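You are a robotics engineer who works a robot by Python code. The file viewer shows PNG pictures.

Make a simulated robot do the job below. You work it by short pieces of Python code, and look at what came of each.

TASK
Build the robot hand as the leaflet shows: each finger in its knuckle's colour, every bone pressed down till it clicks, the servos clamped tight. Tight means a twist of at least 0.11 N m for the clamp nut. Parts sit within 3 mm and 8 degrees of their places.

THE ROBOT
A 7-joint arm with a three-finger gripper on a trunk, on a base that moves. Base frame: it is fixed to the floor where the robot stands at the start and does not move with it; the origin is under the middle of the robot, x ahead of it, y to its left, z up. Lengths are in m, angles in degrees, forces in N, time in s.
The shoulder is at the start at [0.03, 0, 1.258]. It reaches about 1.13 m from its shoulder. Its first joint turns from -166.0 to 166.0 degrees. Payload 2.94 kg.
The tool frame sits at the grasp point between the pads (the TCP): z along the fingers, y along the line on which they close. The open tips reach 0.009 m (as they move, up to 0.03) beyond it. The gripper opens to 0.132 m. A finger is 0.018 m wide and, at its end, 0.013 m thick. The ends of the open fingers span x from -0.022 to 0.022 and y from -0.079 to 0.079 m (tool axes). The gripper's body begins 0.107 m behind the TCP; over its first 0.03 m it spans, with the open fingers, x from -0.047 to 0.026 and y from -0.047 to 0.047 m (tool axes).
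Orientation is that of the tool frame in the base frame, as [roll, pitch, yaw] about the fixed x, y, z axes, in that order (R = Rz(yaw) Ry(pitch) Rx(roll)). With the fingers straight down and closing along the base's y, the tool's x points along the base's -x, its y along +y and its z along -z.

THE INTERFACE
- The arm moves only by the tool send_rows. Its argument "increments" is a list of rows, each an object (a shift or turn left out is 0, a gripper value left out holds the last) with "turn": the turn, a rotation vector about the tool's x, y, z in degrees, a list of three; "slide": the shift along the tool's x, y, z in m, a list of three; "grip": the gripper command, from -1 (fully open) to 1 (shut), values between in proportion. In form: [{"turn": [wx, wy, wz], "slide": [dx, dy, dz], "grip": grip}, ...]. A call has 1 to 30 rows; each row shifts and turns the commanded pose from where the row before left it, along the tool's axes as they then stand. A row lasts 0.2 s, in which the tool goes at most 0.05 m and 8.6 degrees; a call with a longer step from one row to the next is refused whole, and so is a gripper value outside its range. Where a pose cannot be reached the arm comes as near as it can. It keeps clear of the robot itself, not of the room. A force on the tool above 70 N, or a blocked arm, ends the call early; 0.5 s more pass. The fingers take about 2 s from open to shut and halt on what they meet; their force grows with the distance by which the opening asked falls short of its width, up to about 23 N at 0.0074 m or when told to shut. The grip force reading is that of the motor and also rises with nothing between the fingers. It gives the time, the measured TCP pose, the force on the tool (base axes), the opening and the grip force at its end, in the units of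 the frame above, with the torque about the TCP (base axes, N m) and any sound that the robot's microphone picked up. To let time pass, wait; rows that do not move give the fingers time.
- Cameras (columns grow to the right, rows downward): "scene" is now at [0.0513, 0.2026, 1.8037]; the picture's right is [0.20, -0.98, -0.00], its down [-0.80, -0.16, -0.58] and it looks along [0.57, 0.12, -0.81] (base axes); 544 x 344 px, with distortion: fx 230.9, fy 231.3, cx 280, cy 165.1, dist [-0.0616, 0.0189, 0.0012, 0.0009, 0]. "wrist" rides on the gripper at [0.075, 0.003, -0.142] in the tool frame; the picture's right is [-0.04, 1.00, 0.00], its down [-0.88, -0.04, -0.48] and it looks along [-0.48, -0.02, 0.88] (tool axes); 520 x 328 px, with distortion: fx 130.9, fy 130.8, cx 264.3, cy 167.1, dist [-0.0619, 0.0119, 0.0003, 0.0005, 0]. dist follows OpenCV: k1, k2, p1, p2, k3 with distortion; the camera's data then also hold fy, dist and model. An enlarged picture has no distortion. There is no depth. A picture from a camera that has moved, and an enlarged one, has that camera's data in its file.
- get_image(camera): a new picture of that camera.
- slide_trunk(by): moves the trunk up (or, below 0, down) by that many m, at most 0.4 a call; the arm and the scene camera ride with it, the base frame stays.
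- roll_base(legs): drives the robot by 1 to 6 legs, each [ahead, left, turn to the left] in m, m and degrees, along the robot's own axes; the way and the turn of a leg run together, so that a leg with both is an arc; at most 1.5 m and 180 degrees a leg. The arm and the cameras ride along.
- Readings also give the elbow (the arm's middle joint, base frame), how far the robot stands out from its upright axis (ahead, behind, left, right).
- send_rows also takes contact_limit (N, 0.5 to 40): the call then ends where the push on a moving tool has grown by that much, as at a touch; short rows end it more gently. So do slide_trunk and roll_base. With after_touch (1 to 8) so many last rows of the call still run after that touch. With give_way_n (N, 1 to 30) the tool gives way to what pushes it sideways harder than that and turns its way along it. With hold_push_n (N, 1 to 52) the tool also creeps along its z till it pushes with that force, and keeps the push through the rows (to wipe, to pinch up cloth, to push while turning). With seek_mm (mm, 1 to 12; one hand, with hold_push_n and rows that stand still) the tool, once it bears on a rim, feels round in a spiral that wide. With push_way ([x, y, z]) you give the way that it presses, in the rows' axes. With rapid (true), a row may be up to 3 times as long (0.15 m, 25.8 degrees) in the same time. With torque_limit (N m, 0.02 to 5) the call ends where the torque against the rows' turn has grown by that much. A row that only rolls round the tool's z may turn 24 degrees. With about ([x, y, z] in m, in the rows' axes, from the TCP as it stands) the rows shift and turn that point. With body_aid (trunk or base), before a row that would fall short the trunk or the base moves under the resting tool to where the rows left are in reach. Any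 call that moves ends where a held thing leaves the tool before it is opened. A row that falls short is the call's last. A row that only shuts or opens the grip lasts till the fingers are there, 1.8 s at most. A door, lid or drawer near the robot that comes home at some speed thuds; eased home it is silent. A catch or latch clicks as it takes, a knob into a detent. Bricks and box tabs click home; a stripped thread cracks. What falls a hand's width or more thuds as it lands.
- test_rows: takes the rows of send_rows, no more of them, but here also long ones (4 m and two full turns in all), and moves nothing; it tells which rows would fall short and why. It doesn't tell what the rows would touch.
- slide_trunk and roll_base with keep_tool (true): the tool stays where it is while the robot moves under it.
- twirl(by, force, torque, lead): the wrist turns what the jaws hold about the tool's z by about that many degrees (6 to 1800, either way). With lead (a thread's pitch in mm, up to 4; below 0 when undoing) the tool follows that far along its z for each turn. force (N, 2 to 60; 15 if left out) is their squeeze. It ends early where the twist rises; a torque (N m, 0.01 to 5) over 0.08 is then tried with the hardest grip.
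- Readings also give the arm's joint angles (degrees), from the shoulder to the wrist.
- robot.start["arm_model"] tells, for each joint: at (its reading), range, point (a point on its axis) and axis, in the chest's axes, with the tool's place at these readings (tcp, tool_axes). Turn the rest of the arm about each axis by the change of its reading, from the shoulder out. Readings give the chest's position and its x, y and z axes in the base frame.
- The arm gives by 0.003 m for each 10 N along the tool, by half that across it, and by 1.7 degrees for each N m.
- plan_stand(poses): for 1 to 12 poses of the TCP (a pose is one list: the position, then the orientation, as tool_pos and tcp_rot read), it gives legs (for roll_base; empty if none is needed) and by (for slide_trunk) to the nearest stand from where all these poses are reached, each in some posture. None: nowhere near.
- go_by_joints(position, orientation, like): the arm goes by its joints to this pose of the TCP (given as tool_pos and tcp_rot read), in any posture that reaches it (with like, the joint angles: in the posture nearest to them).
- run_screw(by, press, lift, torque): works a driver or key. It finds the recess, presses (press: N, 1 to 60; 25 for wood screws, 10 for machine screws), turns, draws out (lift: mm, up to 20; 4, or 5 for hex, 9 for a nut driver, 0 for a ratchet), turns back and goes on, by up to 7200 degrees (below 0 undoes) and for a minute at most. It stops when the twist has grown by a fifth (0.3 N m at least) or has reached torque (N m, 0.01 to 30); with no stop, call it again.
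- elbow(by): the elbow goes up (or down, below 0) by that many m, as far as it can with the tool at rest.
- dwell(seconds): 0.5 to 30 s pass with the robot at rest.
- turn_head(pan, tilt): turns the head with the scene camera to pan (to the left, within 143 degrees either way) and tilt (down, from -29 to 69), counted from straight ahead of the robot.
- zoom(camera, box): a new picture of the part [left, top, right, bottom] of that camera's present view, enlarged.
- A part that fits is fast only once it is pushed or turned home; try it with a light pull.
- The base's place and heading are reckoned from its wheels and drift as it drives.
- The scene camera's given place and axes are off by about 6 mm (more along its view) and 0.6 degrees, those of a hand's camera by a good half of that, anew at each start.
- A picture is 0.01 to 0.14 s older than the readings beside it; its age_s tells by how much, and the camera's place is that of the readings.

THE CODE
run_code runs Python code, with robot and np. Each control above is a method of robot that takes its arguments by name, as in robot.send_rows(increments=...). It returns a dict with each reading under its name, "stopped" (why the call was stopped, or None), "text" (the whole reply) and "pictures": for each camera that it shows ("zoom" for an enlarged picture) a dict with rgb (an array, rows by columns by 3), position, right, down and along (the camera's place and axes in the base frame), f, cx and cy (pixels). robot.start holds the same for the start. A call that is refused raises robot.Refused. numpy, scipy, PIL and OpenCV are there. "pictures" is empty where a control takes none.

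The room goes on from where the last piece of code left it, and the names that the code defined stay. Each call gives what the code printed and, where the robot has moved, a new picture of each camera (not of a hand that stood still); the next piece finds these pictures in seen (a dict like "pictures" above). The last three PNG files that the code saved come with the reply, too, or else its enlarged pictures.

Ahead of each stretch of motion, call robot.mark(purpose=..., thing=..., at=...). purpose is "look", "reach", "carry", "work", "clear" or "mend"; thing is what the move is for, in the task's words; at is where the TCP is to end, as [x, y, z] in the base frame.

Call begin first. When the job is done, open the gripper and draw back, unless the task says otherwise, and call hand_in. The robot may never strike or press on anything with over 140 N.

Request:
begin()

```text
The code runs in /workdir/runs/start0.
clock: 0.0
tool_pos: [0.4266, -0.3193, 1.0478]
tcp_rot: [179.9, 0.0, 180.0]
contact_force: [0.0, -0.1, 0.7]
torque: [0.0, 0.03, 0.02]
finger_gap: 0.132
grasp_force: 0.0
joint angles: [39.1, 9.6, 32.3, 99.9, 0.1, 38.1, -39.2]
elbow: [0.1998, -0.1383, 1.6183]
trunk travel left (down, up): [-0.321, 0.219]
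robot x, y, heading: [0.0001, -0.0011, -0.2]
stands out: [0.494, 0.27, 0.285, 0.409]
chest position: [0.0039, -0.0004, 1.2564]
chest axes: [[1.0, 0.0, -0.0035], [0.0, 1.0, 0.0014], [0.0035, -0.0014, 1.0]]
head pan, tilt: [11.5, 54.0]
at 0 s; pictures: scene, wrist
```

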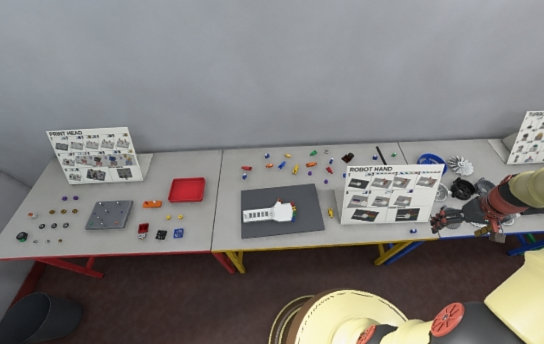

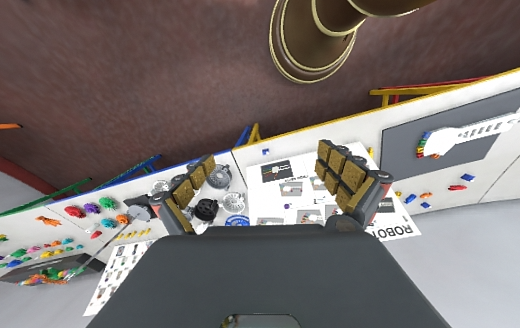

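```python
from PIL import Image
import json
def save(p,name,scale=1):
    im=Image.fromarray(p['rgb'].astype(np.uint8))
    if scale!=1: im=im.resize((int(im.width*scale),int(im.height*scale)),Image.LANCZOS)
    im.save(name)
print({k:(v if k not in('pictures',) else None) for k,v in robot.start.items()})
for k,v in robot.start['pictures'].items():
    print(k,{a:(b if a!='rgb' else b.shape) for a,b in v.items()})
r=robot.zoom(camera='scene',box=[335,160,450,230])
print(r['text'])
save(r['pictures']['zoom'],'z1.png')
r=robot.zoom(camera='scene',box=[230,140,350,245])
save(r['pictures']['zoom'],'z2.png')
print({a:(b if a!='rgb' else b.shape) for a,b in r['pictures']['zoom'].items()})
```

```text
{'stopped': None, 'text': 'clock: 0.0\ntool_pos: [0.4266, -0.3193, 1.0478]\ntcp_rot: [179.9, 0.0, 180.0]\ncontact_force: [0.0, -0.1, 0.7]\ntorque: [0.0, 0.03, 0.02]\nfinger_gap: 0.132\ngrasp_force: 0.0\njoint angles: [39.1, 9.6, 32.3, 99.9, 0.1, 38.1, -39.2]\nelbow: [0.1998, -0.1383, 1.6183]\ntrunk travel left (down, up): [-0.321, 0.219]\nrobot x, y, heading: [0.0001, -0.0011, -0.2]\nstands out: [0.494, 0.27, 0.285, 0.409]\nchest position: [0.0039, -0.0004, 1.2564]\nchest axes: [[1.0, 0.0, -0.0035], [0.0, 1.0, 0.0014], [0.0035, -0.0014, 1.0]]\nhead pan, tilt: [11.5, 54.0]', 'clock': 0.0, 'tool_pos': [0.4266, -0.3193, 1.0478], 'tcp_rot': [179.9, 0.0, 180.0], 'contact_force': [0.0, -0.1, 0.7], 'torque': [0.0, 0.03, 0.02], 'finger_gap': 0.132, 'grasp_force': 0.0, 'joint angles': [39.1, 9.6, 32.3, 99.9, 0.1, 38.1, -39.2], 'elbow': [0.1998, -0.1383, 1.6183], 'trunk travel left (down, up)': [-0.321, 0.219], 'robot x, y, heading': [0.0001, -0.0011, -0.2], 'stands out': [0.494, 0.27, 0.285, 0.409], 'chest position': [0.0039, -0.0004, 1.2564], 'chest axes': [[1.0, 0.0, -0.0035], [0.0, 1.0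, 0.0014], [0.0035, -0.0014, 1.0]], 'head pan, tilt': [11.5, 54.0], 'pictures': None, 'arm_model': {'at': [39.12, 9.6, 32.28, 99.88, 0.1, 38.12, -39.19], 'range': [[-164.0, 164.0], [-84.0, 118.0], [-26.0, 95.0], [2.0, 147.0], [-164.0, 164.0], [-115.0, 115.0], [-172.0, 172.0]], 'point': [[0.0263, 0.0015, -0.1768], [0.0256, 0.0018, 0.0012], [0.0538, -0.0214, 0.2218], [0.1932, -0.1349, 0.3611], [0.2822, -0.2072, 0.2835], [0.4178, -0.3172, 0.0637], [0.4182, -0.3173, -0.0063]], 'axis': [[0.0035, -0.0014, -1.0], [0.6309, 0.7759, 0.0011], [0.6309, 0.7759, 0.0011], [0.6309, 0.7759, 0.0011], [0.483, -0.3916, -0.7832], [0.632, 0.775, 0.0022], [0.0058, -0.0019, -1.0]], 'slides': [False, False, False, False, False, False, False], 'tcp': [0.4193, -0.3177, -0.2043], 'tool_axes': [[-1.0, 0.0, -0.0058], [0.0, 1.0, -0.0019], [0.0058, -0.0019, -1.0]]}}
scene {'position': array([0.0513, 0.2026, 1.8037]), 'right': array([ 0.1986, -0.9801, -0.0021]), 'down': array([-0.7951, -0.1599, -0.585 ]), 'along': array([ 0.573 ,  0.1178, -0.8111]), 'f': 230.9, 'cx': 280.0, 'cy': 165.1, 'fy': 231.3, 'dist': array([-0.0616,  0.0189,  0.0012,  0.0009,  0.    ]), 'model': 'radial', 'age_s': 0.053, 'rgb': (344, 544, 3)}
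wrist {'position': array([ 0.3525, -0.3169,  1.1893]), 'right': array([ 4.200e-02,  9.992e-01, -4.000e-04]), 'down': array([ 0.8795, -0.0367,  0.4744]), 'along': array([ 0.474 , -0.0203, -0.8804]), 'f': 130.9, 'cx': 264.3, 'cy': 167.1, 'fy': 130.8, 'dist': array([-0.0619,  0.0119,  0.0003,  0.0005,  0.    ]), 'model': 'radial', 'age_s': 0.045, 'rgb': (328, 520, 3)}
4.53 times; it has an f, cx and cy of its own
{'position': array([0.0513, 0.2026, 1.8037]), 'right': array([ 0.1986, -0.9801, -0.0021]), 'down': array([-0.7951, -0.1599, -0.585 ]), 'along': array([ 0.573 ,  0.1178, -0.8111]), 'f': 753.9, 'cx': 238.9, 'cy': 82.3, 'age_s': 0.053, 'rgb': (346, 544, 3)}
at 0 s; pictures: z1.png, z2.png
```

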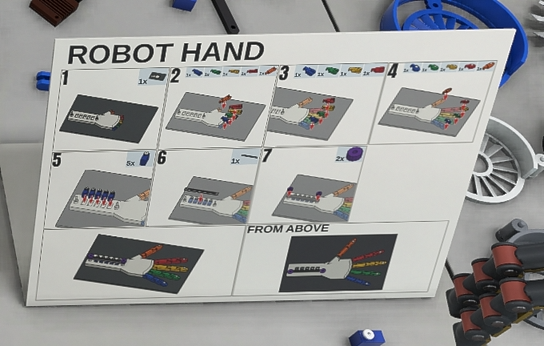

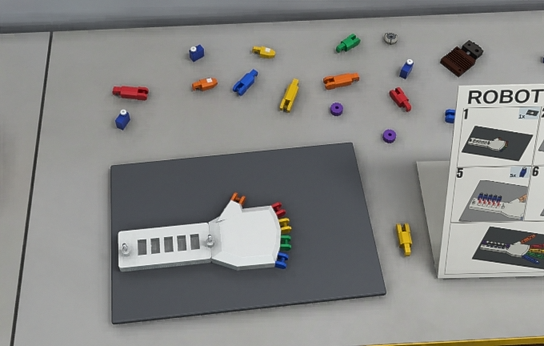

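```python
def zz(cam,box,name=None,scale=1):
    r=robot.zoom(camera=cam,box=box)
    p=r['pictures']['zoom']
    if name: save(p,name,scale)
    return p
zz('scene',[343,170,395,202],'z1.png',2)
zz('scene',[390,168,442,200],'z2.png',2)
zz('scene',[343,188,410,225],'z3.png',2)
```

```text
at 0 s; pictures: z1.png, z2.png, z3.png
```

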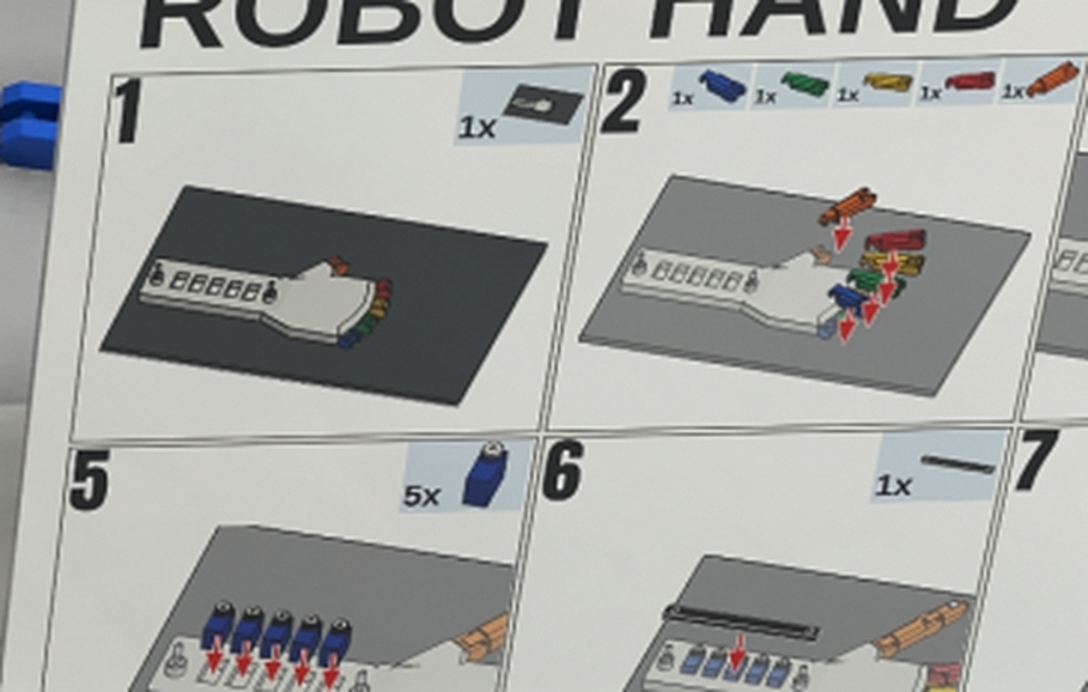

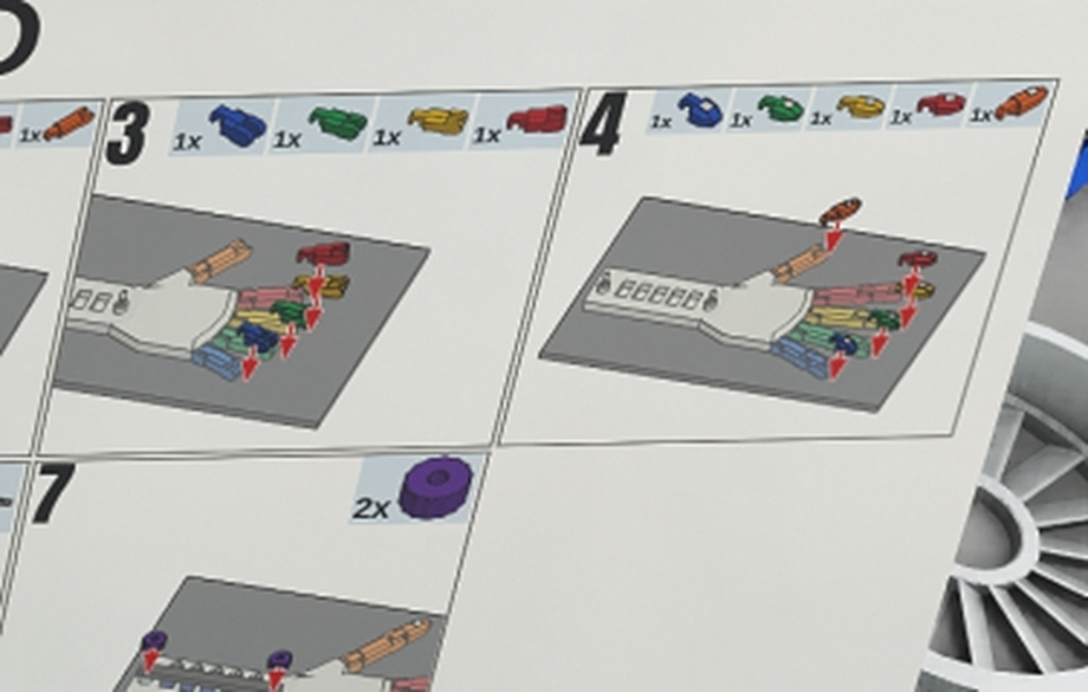

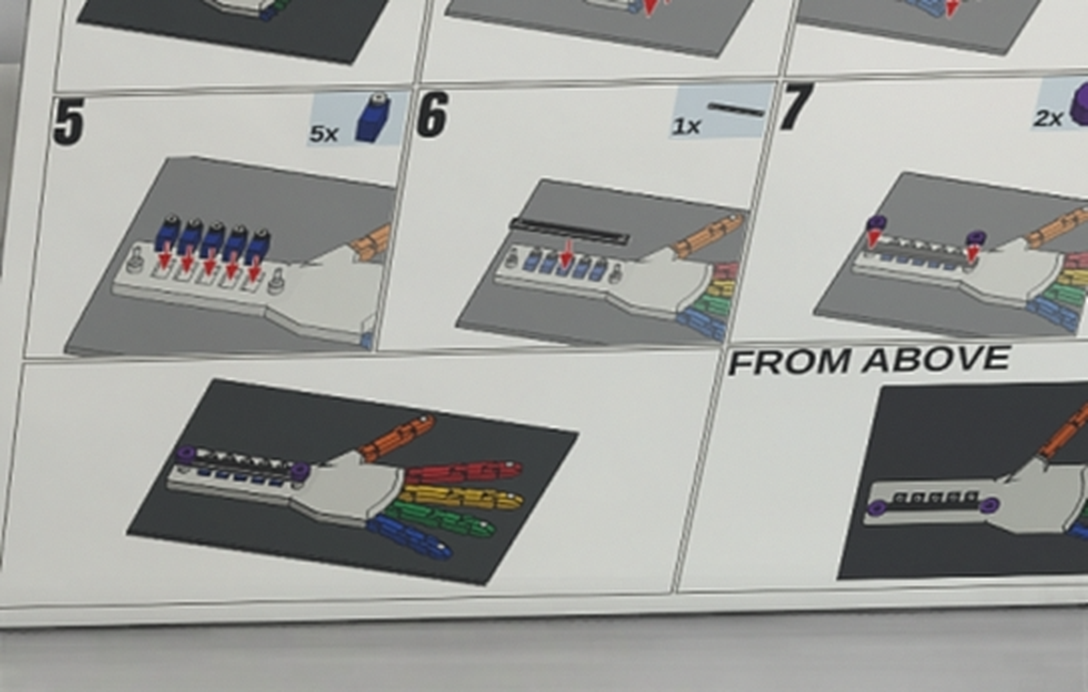

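```python
zz('scene',[385,200,430,228],'z1.png',2)
zz('scene',[235,142,315,192],'z2.png',2)
zz('scene',[305,138,410,204],'z3.png',2)
```

```text
at 0 s; pictures: z1.png, z2.png, z3.png
```

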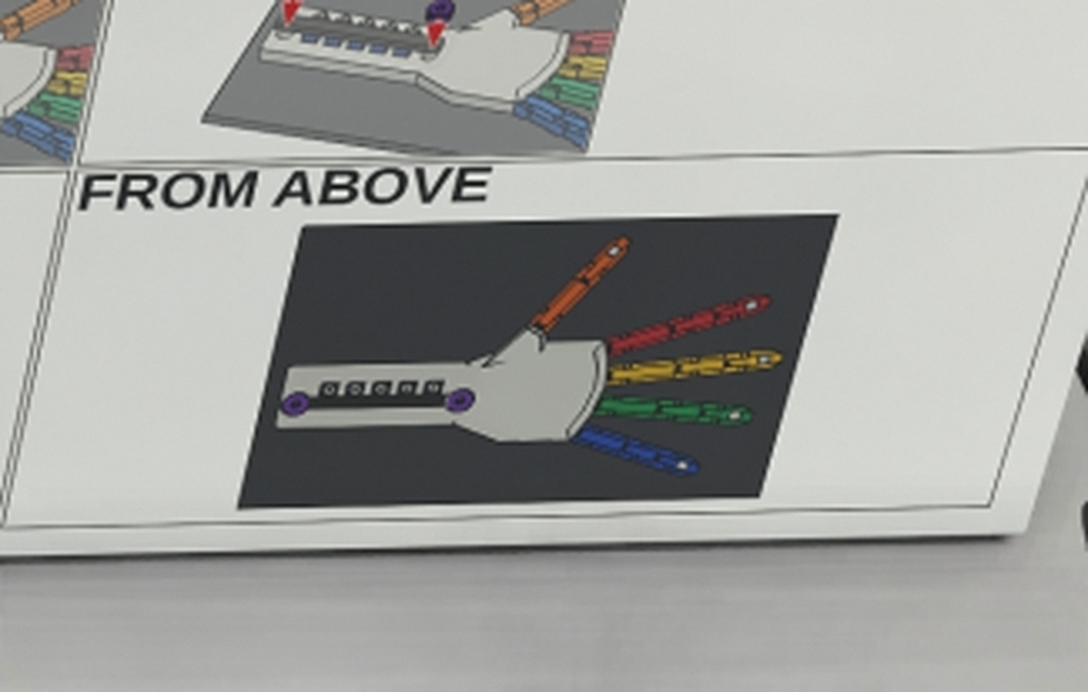

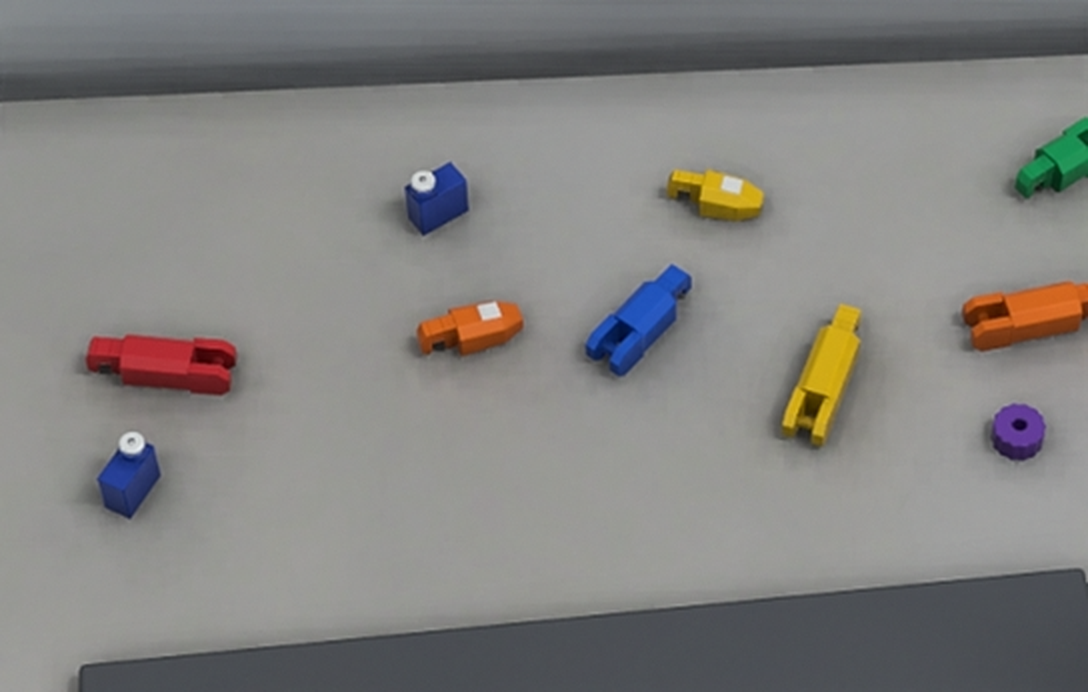

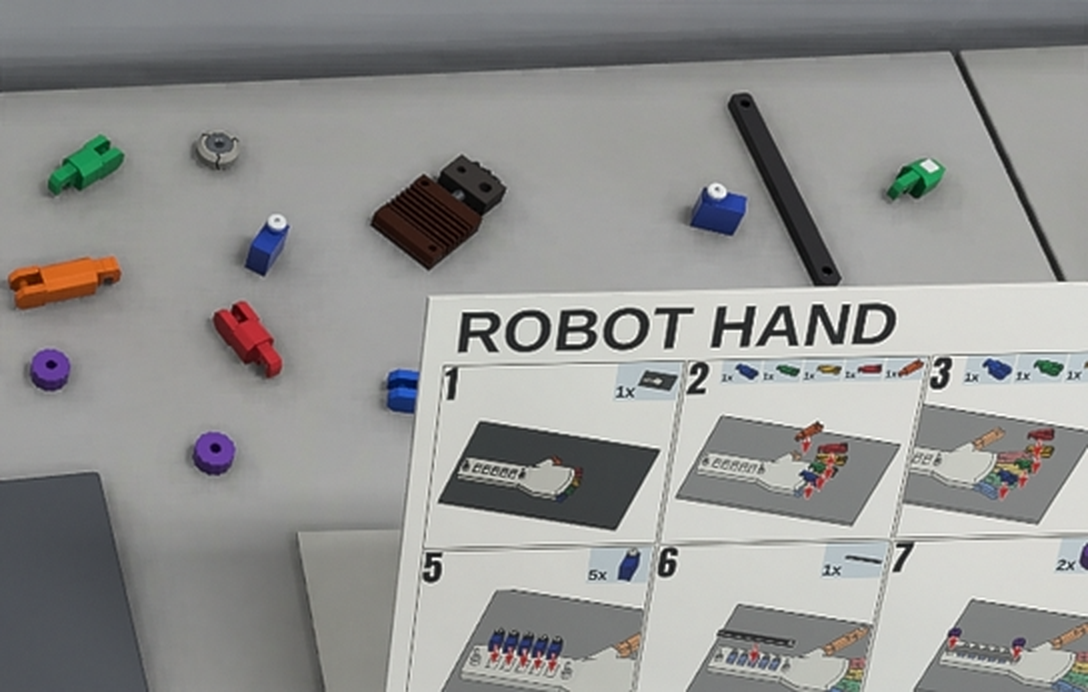

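```python
zz('scene',[238,190,308,234],'z1.png',2)
zz('scene',[274,194,304,224],'z2.png',2)
zz('wrist',[230,130,460,275],'z3.png',2)
```

```text
at 0 s; pictures: z1.png, z2.png, z3.png
```

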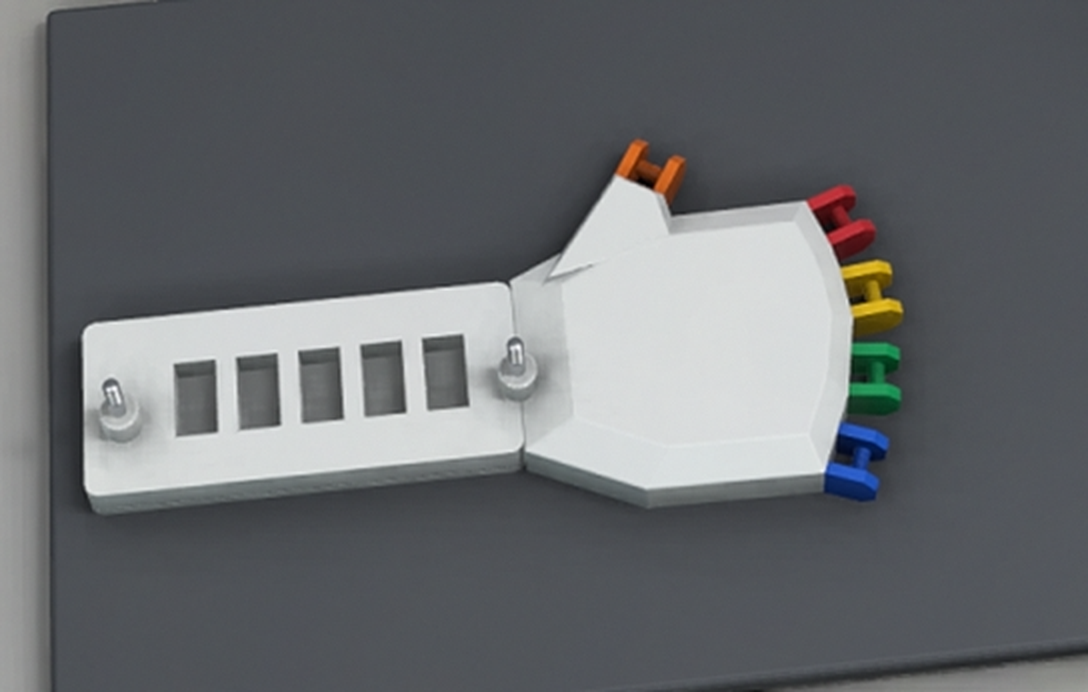

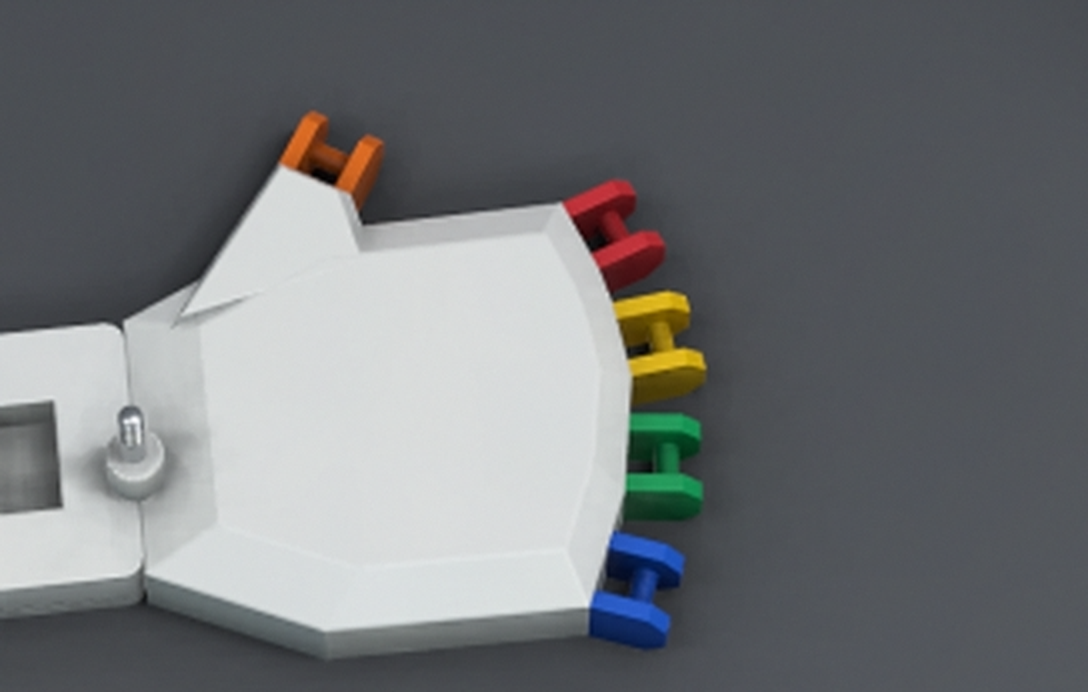

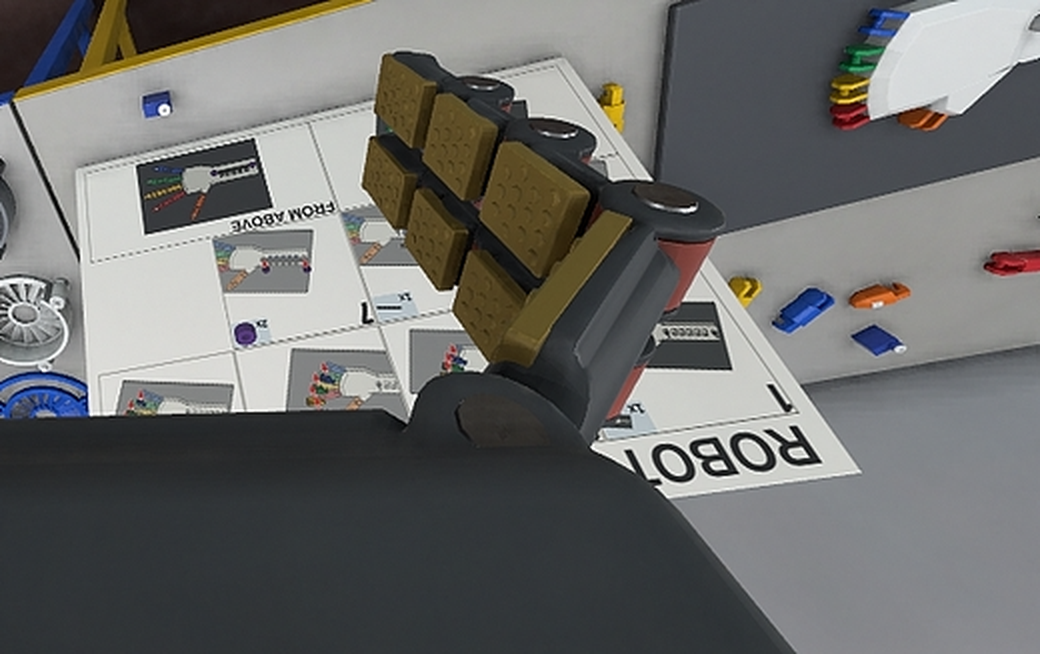

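```python
import cv2
from scipy.spatial.transform import Rotation as Rot
np.set_printoptions(precision=4,suppress=True,linewidth=160)
def camR(p):
    M=np.array([p['right'],p['down'],p['along']]).T
    U,S,Vt=np.linalg.svd(M); return U@Vt
def Kof(p): return np.array([[p['f'],0,p['cx']],[0,p.get('fy',p['f']),p['cy']],[0,0,1.]])
def dof(p):
    d=p.get('dist',None)
    return np.zeros(5) if d is None else np.array(d,float)
def ray(p,uv):
    n=cv2.undistortPointsIter(np.array([[uv]],float),Kof(p),dof(p),None,None,(3,50,1e-9))[0,0]
    d=camR(p)@np.array([n[0],n[1],1.]); return np.array(p['position'],float),d/np.linalg.norm(d)
def onz(p,uv,z):
    o,d=ray(p,uv); return o+d*(z-o[2])/d[2]
def proj(p,X):
    X=np.atleast_2d(np.array(X,float)); Xc=(X-p['position'])@camR(p)
    uv,_=cv2.projectPoints(Xc,np.zeros(3),np.zeros(3),Kof(p),dof(p)); return uv[:,0,:]
def tri(obs):
    A=np.zeros((3,3));b=np.zeros(3)
    rs=[ray(p,uv) for p,uv in obs]
    for o,d in rs:
        M=np.eye(3)-np.outer(d,d);A+=M;b+=M@o
    X=np.linalg.solve(A,b)
    return X,[np.linalg.norm(np.cross(X-o,d)) for o,d in rs]
S0=robot.start['pictures']['scene'];W0=robot.start['pictures']['wrist']
a=zz('scene',[395,218,435,243],'z1.png',2)
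b=zz('wrist',[245,135,290,164],'z2.png',2)
c=zz('wrist',[400,125,470,169],'z3.png',2)
for p in(a,b,c):print(p['f'],p['cx'],p['cy'],p['rgb'].shape)
```

```text
2955.8 -1495.2 -680.9 (346, 544, 3)
1466.4 223.6 362.5 (327, 520, 3)
860.1 -944.8 307.6 (327, 520, 3)
at 0 s; pictures: z1.png, z2.png, z3.png
```

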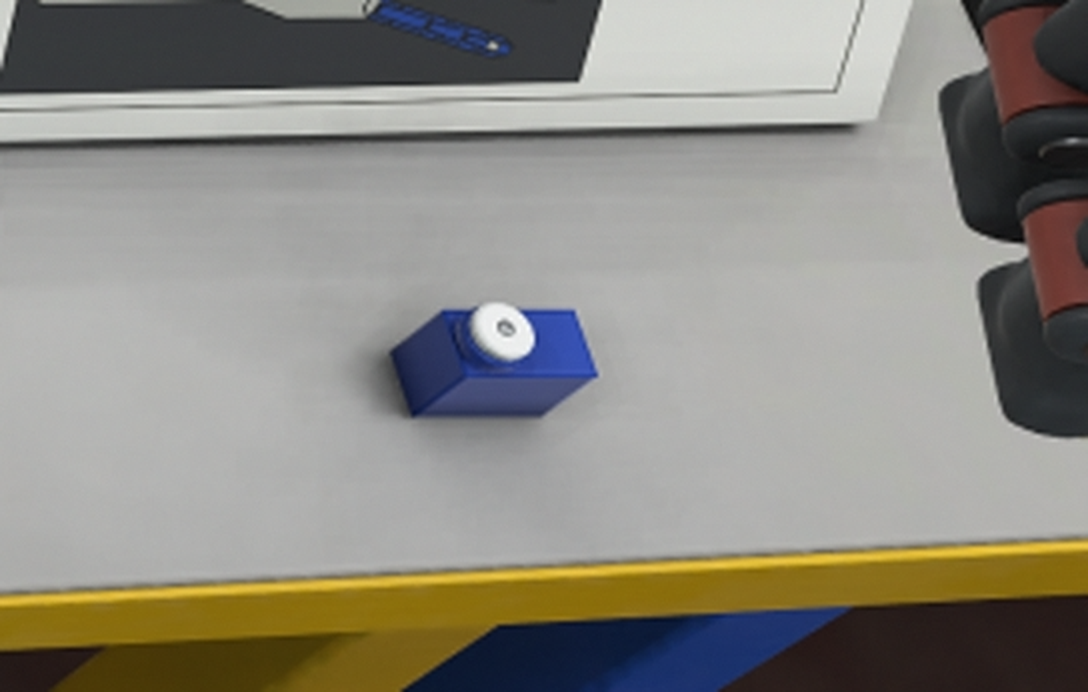

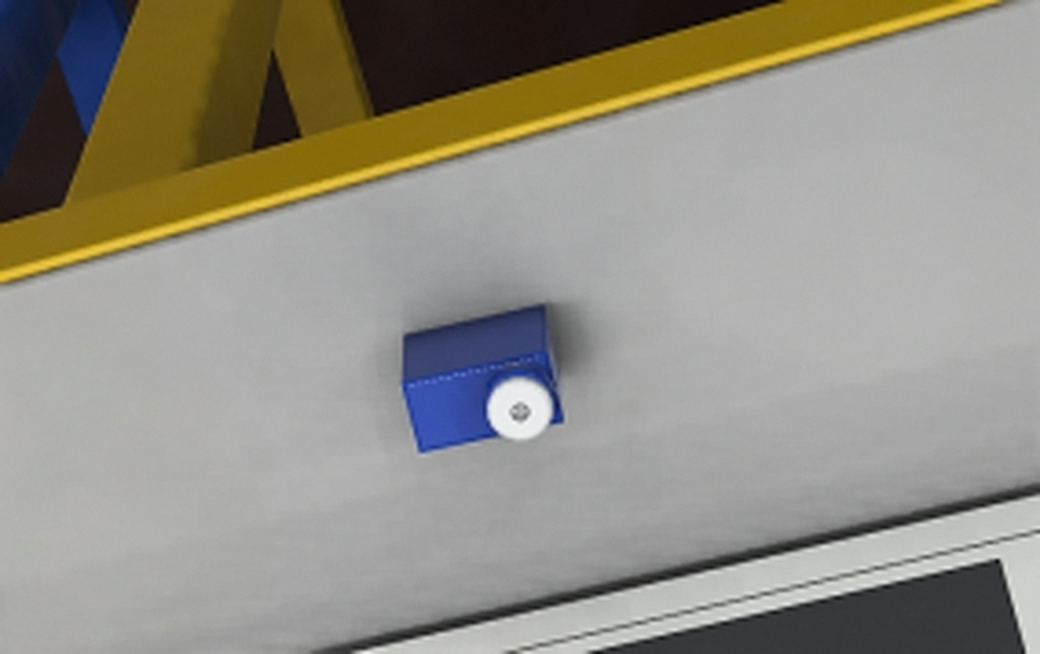

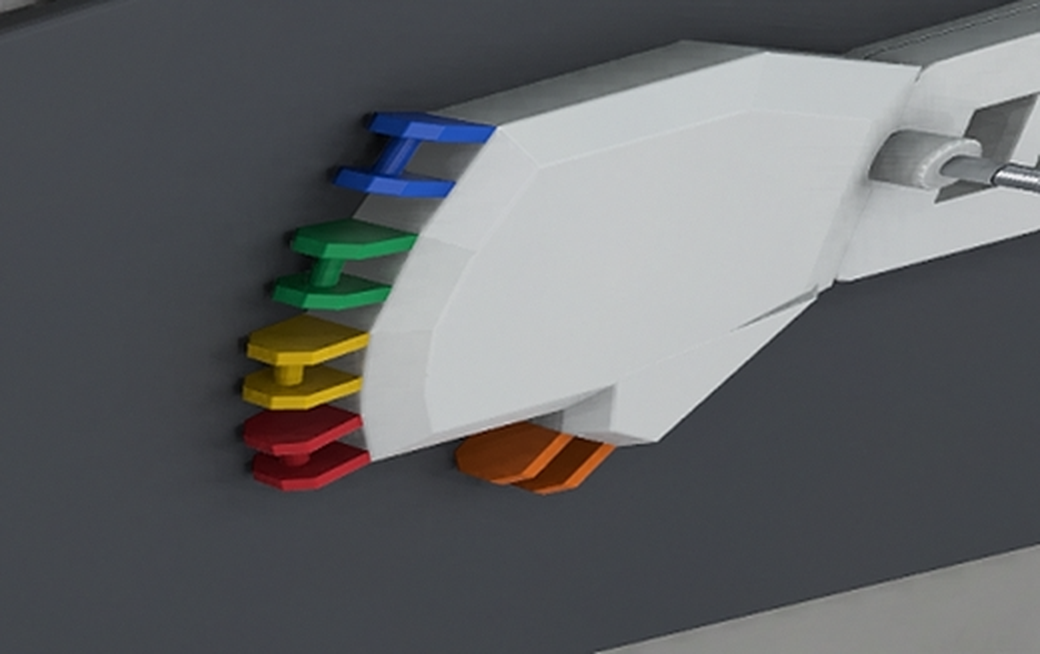

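```python
def h(uv,s=2): return ((uv[0]+0.5)/s-0.5,(uv[1]+0.5)/s-0.5)
print('servo top',tri([(a,h((506,328))),(b,h((520,411)))]))
print('servo bottom corner',tri([(a,h((413,416))),(b,h((546,305)))]))
print('servo bottom corner2',tri([(a,h((541,416))),(b,h((405,335)))]))
print('servo top corner',tri([(a,h((597,376))),(b,h((404,385)))]))
print('servo top corner',tri([(a,h((574,310))),(b,h((420,452)))]))
d=zz('scene',[274,194,304,224])
print('palm corner',tri([(d,h((590,607))),(c,h((497,126)))]))
print('palm corner',tri([(d,h((562,203))),(c,h((371,460)))]))
```

```text
servo top (array([ 0.5152, -0.3128,  0.8079]), [np.float64(0.0063730248543471014), np.float64(0.0063730248543471)])
servo bottom corner (array([ 0.5082, -0.3081,  0.7829]), [np.float64(0.005721903835621601), np.float64(0.005721903835621624)])
servo bottom corner2 (array([ 0.5115, -0.3289,  0.7848]), [np.float64(0.005934962662762222), np.float64(0.005934962662762105)])
servo top corner (array([ 0.5117, -0.3289,  0.8044]), [np.float64(0.005983248409776037), np.float64(0.005983248409776195)])
servo top corner (array([ 0.5232, -0.3273,  0.8027]), [np.float64(0.006489920927150145), np.float64(0.006489920927149961)])
palm corner (array([0.469 , 0.2375, 0.7815]), [np.float64(0.003336937292916843), np.float64(0.003336937292916912)])
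palm corner (array([0.5562, 0.2591, 0.7806]), [np.float64(0.004343531388819194), np.float64(0.004343531388819254)])
at 0 s; pictures: 016_zoom.png
```

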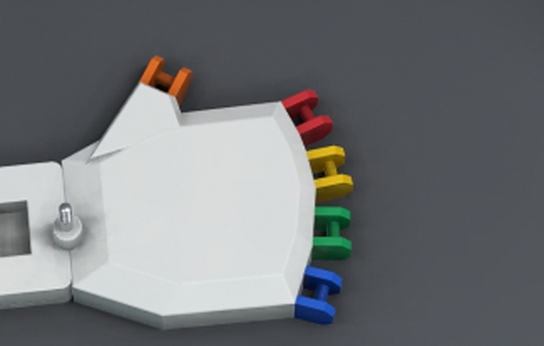

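```python
def ortho(ps,x0,x1,y0,y1,z,res=0.001,grid=0.05):
    # image: up = +x, left = +y
    xs=np.arange(x1,x0,-res);ys=np.arange(y1,y0,-res)
    X,Y=np.meshgrid(xs,ys,indexing='ij')
    P=np.stack([X,Y,np.full_like(X,z)],-1).reshape(-1,3)
    out=np.zeros(X.shape+(3,),np.uint8)
    for p in ps:
        Xc=(P-p['position'])@camR(p)
        zc=np.maximum(Xc[:,2],1e-6)
        xn=Xc[:,0]/zc;yn=Xc[:,1]/zc;dd=dof(p);r2=xn**2+yn**2
        k=1+dd[0]*r2+dd[1]*r2**2
        xd=xn*k+2*dd[2]*xn*yn+dd[3]*(r2+2*xn**2);yd=yn*k+dd[2]*(r2+2*yn**2)+2*dd[3]*xn*yn
        u=(xd*p['f']+p['cx']).reshape(X.shape).astype(np.float32);v=(yd*p.get('fy',p['f'])+p['cy']).reshape(X.shape).astype(np.float32)
        H,W=p['rgb'].shape[:2]
        m=(u>=0)&(u<=W-1)&(v>=0)&(v<=H-1)&(Xc[:,2].reshape(X.shape)>0.01)
        im=cv2.remap(p['rgb'].astype(np.uint8),u,v,cv2.INTER_CUBIC)
        out[m]=im[m]
    if grid:
        ov=out.copy()
        for gx in np.arange(np.ceil(x0/grid)*grid,x1,grid):
            r=int(round((x1-gx)/res));cv2.line(ov,(0,r),(ov.shape[1],r),(0,255,255),1)
        for gy in np.arange(np.ceil(y0/grid)*grid,y1,grid):
            c_=int(round((y1-gy)/res));cv2.line(ov,(c_,0),(c_,ov.shape[0]),(0,255,255),1)
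        out=cv2.addWeighted(out,0.75,ov,0.25,0)
        for gx in np.arange(np.ceil(x0/grid)*grid,x1,grid):
            r=int(round((x1-gx)/res));cv2.putText(out,'%.3f'%gx if grid<0.05 else '%.2f'%gx,(0,r-2),0,0.4,(255,255,0),1)
        for gy in np.arange(np.ceil(y0/grid)*grid,y1,grid):
            c_=int(round((y1-gy)/res));cv2.putText(out,'%.3f'%gy if grid<0.05 else '%.2f'%gy,(c_-15,12),0,0.4,(255,255,0),1)
    return out
ps=[S0]
for l in (205,285,365):
    for t in (135,180,215):
        ps.append(zz('scene',[l,t,l+90,t+57]))
o=ortho(ps,0.3,1.15,-0.55,0.7,0.765,grid=0.1)
Image.fromarray(o).save('o.png')
```

```text
at 0 s; pictures: o.png
```

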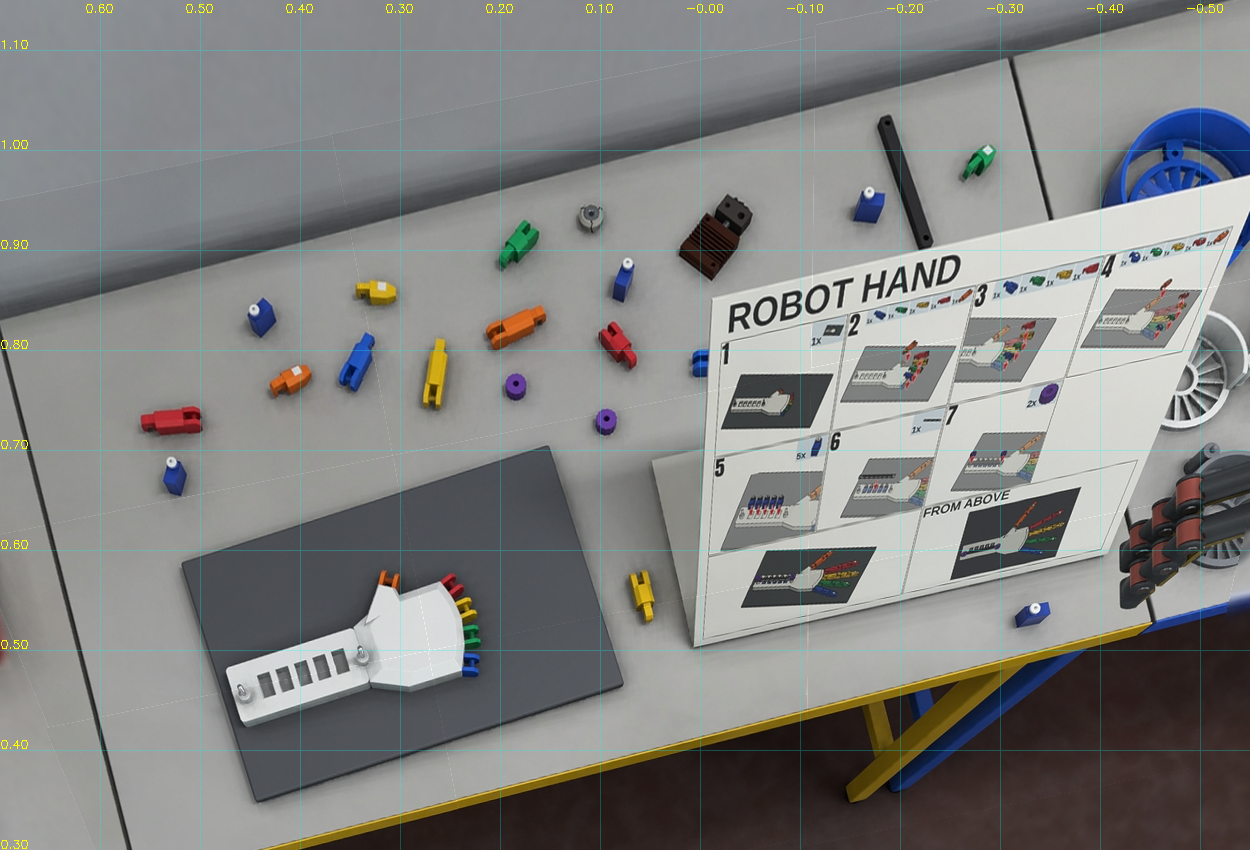

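```python
e=zz('scene',[305,138,410,204]);f=zz('wrist',[230,130,460,275])
print('leaflet top-left',tri([(e,h((428,296))),(f,h((860,472)))]))
g=zz('scene',[230,140,350,245])
print('leaflet bottom-left',tri([(g,(439,277)),(f,h((560,57)))]))
zz('wrist',[240,0,440,126],'z1.png',2)
zz('scene',[420,165,544,244],'z2.png',2)
zz('scene',[250,230,544,344],'z3.png',2)
def down(yawx):
    # tool z down, tool +x heading = yawx (deg)
    c,s=np.cos(np.radians(yawx)),np.sin(np.radians(yawx))
    return np.array([[c,s,0],[s,-c,0],[0,0,-1.]])
def rpy(R): return list(Rot.from_matrix(R).as_euler('xyz',degrees=True))
pts=[(0.73,0.53,90),(0.67,0.525,90),(0.83,0.44,100),(0.99,-0.28,145),(0.97,-0.205,195),(0.535,-0.335,195),(0.46,0.46,105),(0.49,0.2,90),(0.905,0.18,140),(0.555,0.055,195)]
r=robot.plan_stand(poses=[[x,y,0.80]+rpy(down(w)) for x,y,w in pts]);print(r['text'])
```

```text
leaflet top-left (array([0.6506, 0.0428, 1.015 ]), [np.float64(0.007070170467089538), np.float64(0.007070170467089502)])
leaflet bottom-left (array([0.4995, 0.0041, 0.7638]), [np.float64(0.005401154290103667), np.float64(0.005401154290103652)])
legs: [[0.3, -0.075, 0.0]]
by: 0.0
at 0 s; pictures: scene, wrist, z1.png, z2.png, z3.png
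```

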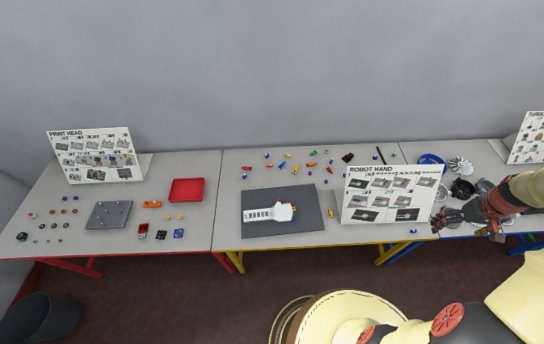

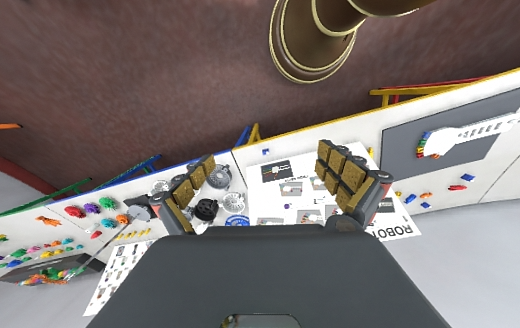

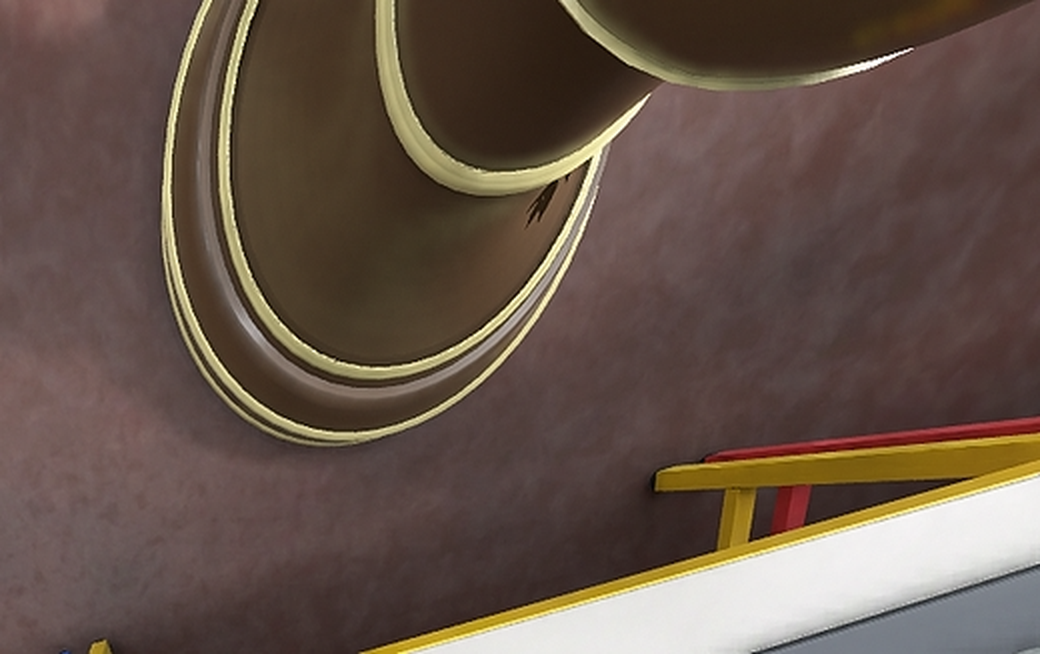

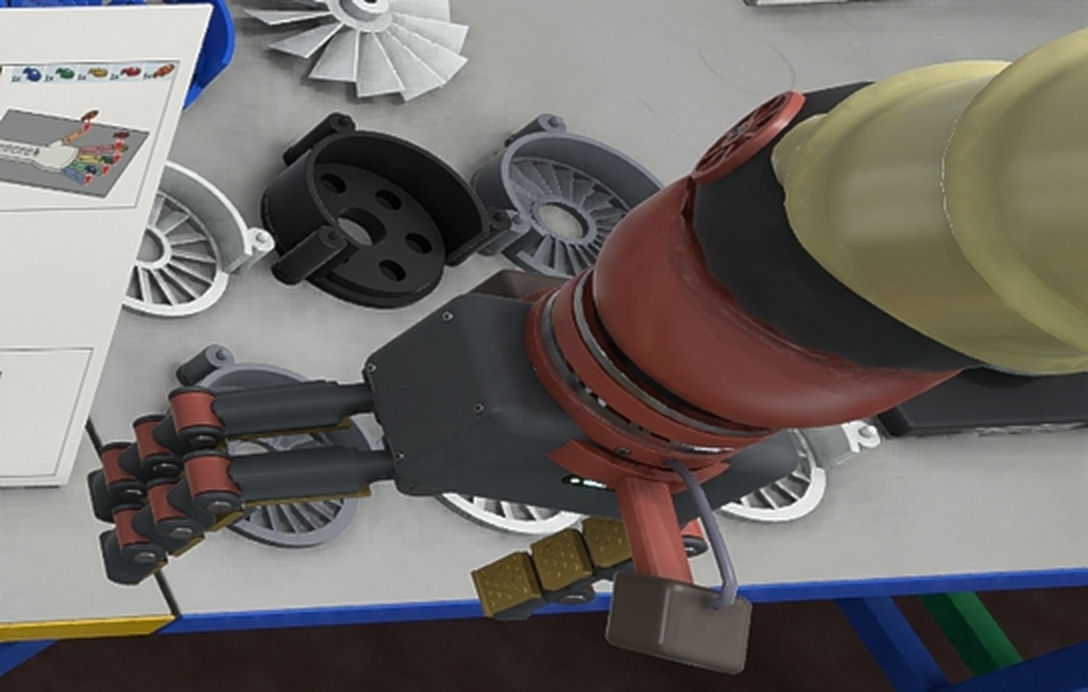

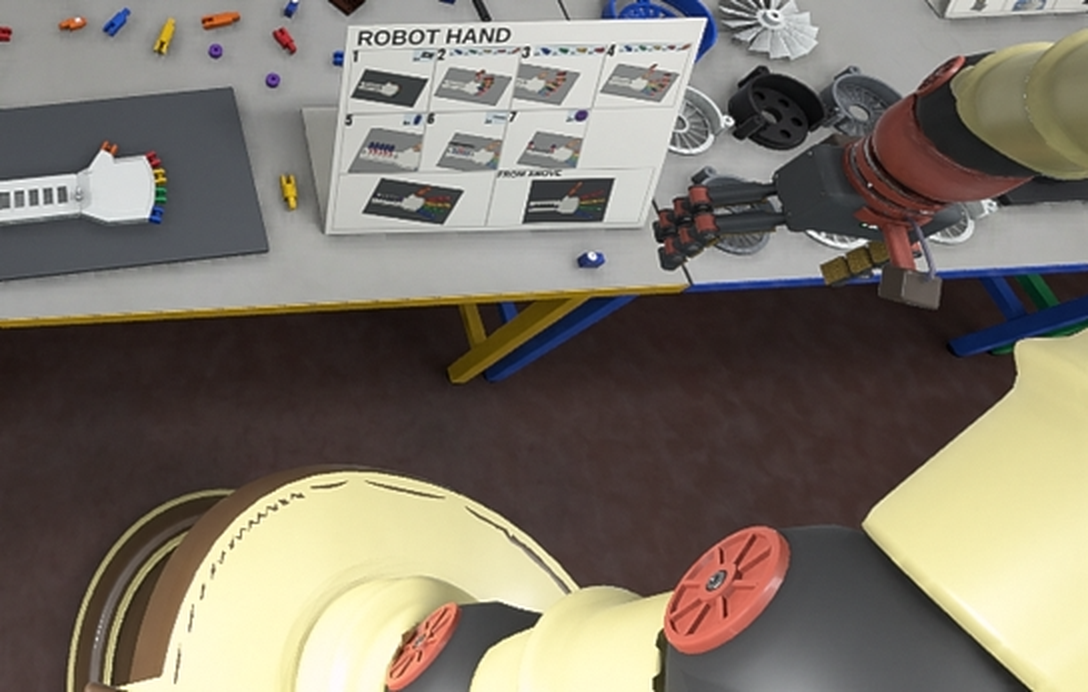

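```python
from scipy.optimize import least_squares
z1=zz('wrist',[240,0,440,126]); z3=zz('scene',[250,230,544,344])
def fitring(p,pts,z0):
    def f(q): return [np.linalg.norm(onz(p,h(uv),q[1])[:2])-q[0] for uv in pts]
    s=least_squares(f,[0.15,z0]);return s.x,s.fun
print(fitring(z1,[(558,0),(600,48),(660,78),(740,89),(830,78),(910,50)],0.7))
print(fitring(z1,[(375,10),(385,110),(430,175),(500,194),(580,170),(645,100)],0.5))
print(fitring(z1,[(205,0),(163,200),(200,380),(330,445),(480,375),(595,190)],0.1))
print(fitring(z3,[(178,680),(190,580),(250,500),(340,472),(450,487),(530,535),(575,590)],1.0))
print(fitring(z3,[(130,680),(160,580),(215,510),(280,475),(340,465)],1.0))
AM=robot.start['arm_model']
def fk(q,full=False):
    P=np.array(AM['point'],float);A=np.array(AM['axis'],float);A/=np.linalg.norm(A,axis=1)[:,None]
    T=np.eye(4);pts=[]
    for i in range(7):
        pts.append(T[:3,:3]@P[i]+T[:3,3])
        R=Rot.from_rotvec(A[i]*np.radians(q[i]-AM['at'][i])).as_matrix()
        Ti=np.eye(4);Ti[:3,:3]=R;Ti[:3,3]=P[i]-R@P[i];T=T@Ti
    tp=T[:3,:3]@np.array(AM['tcp'])+T[:3,3];Rt=T[:3,:3]@np.array(AM['tool_axes']).T
    return (tp,Rt,np.array(pts)) if full else (tp,Rt)
P=np.array(AM['point']);print(np.linalg.norm(np.diff(P,axis=0),axis=1), np.linalg.norm(P[5]-P[3]))
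rng=np.array(AM['range'])
def ik(p,R,q0):
    def f(q):
        tp,Rt=fk(q);return np.r_[(tp-p)*10,Rot.from_matrix(Rt@R.T).as_rotvec(),(q-q0)*1e-5]
    s=least_squares(f,np.clip(q0,rng[:,0]+.1,rng[:,1]-.1),bounds=(rng[:,0],rng[:,1]));return s.x,np.linalg.norm(s.fun[:3])/10
for ch in (1.256,1.15,1.05):
  for d_ in (0.3,0.35,0.5,0.7,0.75,0.8,0.85,0.9):
    q,e_=ik(np.array([d_,0,0.79-ch]),down(180),np.array([0,9.6,32,100,0,38,0.]));print(ch,d_,q.round(0),round(e_,4))
```

```text
(array([0.1786, 0.7415]), array([ 0.0008,  0.0013, -0.0005, -0.0021, -0.0009,  0.0015]))
(array([0.1258, 0.4745]), array([-0.0029,  0.0018,  0.0011, -0.0017,  0.0021, -0.0004]))
(array([0.2735, 0.1074]), array([ 0.0027, -0.0038,  0.0126, -0.0049, -0.0129,  0.0063]))
(array([0.17  , 1.1251]), array([-0.0143,  0.0029,  0.0093,  0.0046,  0.0033,  0.001 , -0.0068]))
(array([0.1864, 1.0653]), array([-0.0032,  0.0015,  0.0022,  0.0003, -0.0008]))
[0.178  0.2236 0.2274 0.1385 0.2807 0.07  ] 0.41487975366363683
1.256 0.3 [  0.  17.  62. 109.  -1.  -8.   0.] 0.0
1.256 0.35 [  0.  21.  58. 105.  -2.  -3.   1.] 0.0
1.256 0.5 [ 0. 33. 45. 90.  0. 12. -1.] 0.0
1.256 0.7 [ 0. 55. 26. 65.  0. 34. -0.] 0.0
1.256 0.75 [ 0. 63. 20. 57.  0. 40. -0.] 0.0
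1.256 0.8 [ 0. 72. 13. 47.  0. 48. -0.] 0.0
1.256 0.85 [ 0. 87.  2. 31.  0. 60. -0.] 0.0
1.256 0.9 [  0. 104. -11.  16.   0.  65.  -0.] 0.0041
1.15 0.3 [  0.   2.  54. 122.   2.   3.  -2.] 0.0
1.15 0.35 [  0.   6.  51. 116.   1.   7.  -1.] 0.0
1.15 0.5 [ 0. 20. 42. 98.  0. 20. -0.] 0.0
1.15 0.7 [ 0. 44. 26. 71.  0. 40. -0.] 0.0
1.15 0.75 [ 0. 52. 21. 62.  0. 45. -0.] 0.0
1.15 0.8 [ 0. 61. 15. 52.  0. 52. -0.] 0.0
1.15 0.85 [ 0. 73.  6. 39.  0. 62. -0.] 0.0
1.15 0.9 [  0.  96. -11.  16.   0.  75.  -0.] 0.0017
1.05 0.3 [  0. -10.  42. 131.   0.  17.  -1.] 0.0
1.05 0.35 [  0.  -5.  41. 124.   0.  20.  -1.] 0.0
1.05 0.5 [  0.  11.  36. 103.   0.  30.  -0.] 0.0
1.05 0.7 [ 0. 36. 24. 73.  0. 47. -0.] 0.0
1.05 0.75 [ 0. 44. 19. 65.  0. 52. -0.] 0.0
1.05 0.8 [ 0. 53. 14. 55.  0. 59. -0.] 0.0
1.05 0.85 [ 0. 65.  6. 42.  0. 67. -0.] 0.0
1.05 0.9 [  0.  90. -11.  16.   0.  83.  -0.] 0.0011
at 0 s; pictures: 034_zoom.png, 035_zoom.png
```

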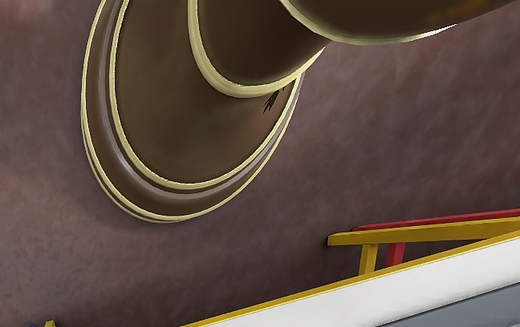

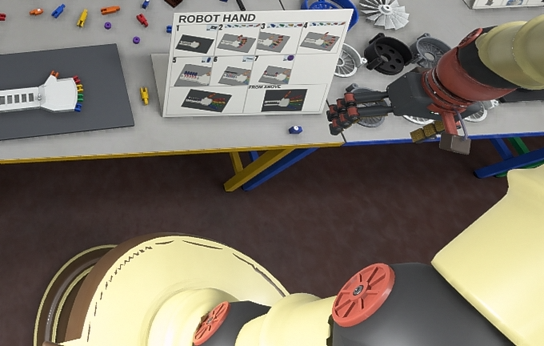

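```python
LOG=[]
ST={}
def Rof(r): return Rot.from_euler('xyz',r['tcp_rot'],degrees=True).as_matrix()
def note(r,quiet=False):
    ST['r']=r;ST['p']=np.array(r['tool_pos'],float);ST['R']=Rof(r)
    LOG.append({k:v for k,v in r.items() if k!='pictures'})
    if not quiet:
        print(' | '.join(l for l in r['text'].split('\n') if not l.startswith(('elbow','stands out','chest axes','head pan','trunk travel','robot x'))))
    return r
note(robot.start,True)
robot.mark(purpose='reach',thing='blue base bone (stand at the table)',at=[0.60,-0.40,1.048])
r=note(robot.roll_base(legs=[[0.175,-0.078,0]]))
print(r['text'])
```

```text
clock: 2.4 | tool_pos: [0.6002, -0.3994, 1.0471] | tcp_rot: [179.9, -0.1, 180.0] | contact_force: [0.4, 0.5, -0.4] | torque: [0.01, 0.0, -0.01] | finger_gap: 0.132 | grasp_force: 0.1 | joint angles: [39.1, 9.7, 32.2, 99.8, 0.1, 38.3, -39.2] | chest position: [0.1764, -0.0809, 1.2567]
clock: 2.4
tool_pos: [0.6002, -0.3994, 1.0471]
tcp_rot: [179.9, -0.1, 180.0]
contact_force: [0.4, 0.5, -0.4]
torque: [0.01, 0.0, -0.01]
finger_gap: 0.132
grasp_force: 0.1
joint angles: [39.1, 9.7, 32.2, 99.8, 0.1, 38.3, -39.2]
elbow: [0.3741, -0.2143, 1.6135]
trunk travel left (down, up): [-0.321, 0.219]
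robot x, y, heading: [0.1691, -0.0797, 0.1]
stands out: [0.495, 0.302, 0.285, 0.41]
chest position: [0.1764, -0.0809, 1.2567]
chest axes: [[1.0, 0.0005, -0.0038], [-0.0005, 1.0, 0.0017], [0.0038, -0.0017, 1.0]]
head pan, tilt: [11.5, 54.0]
at 2 s; pictures: scene, wrist
```

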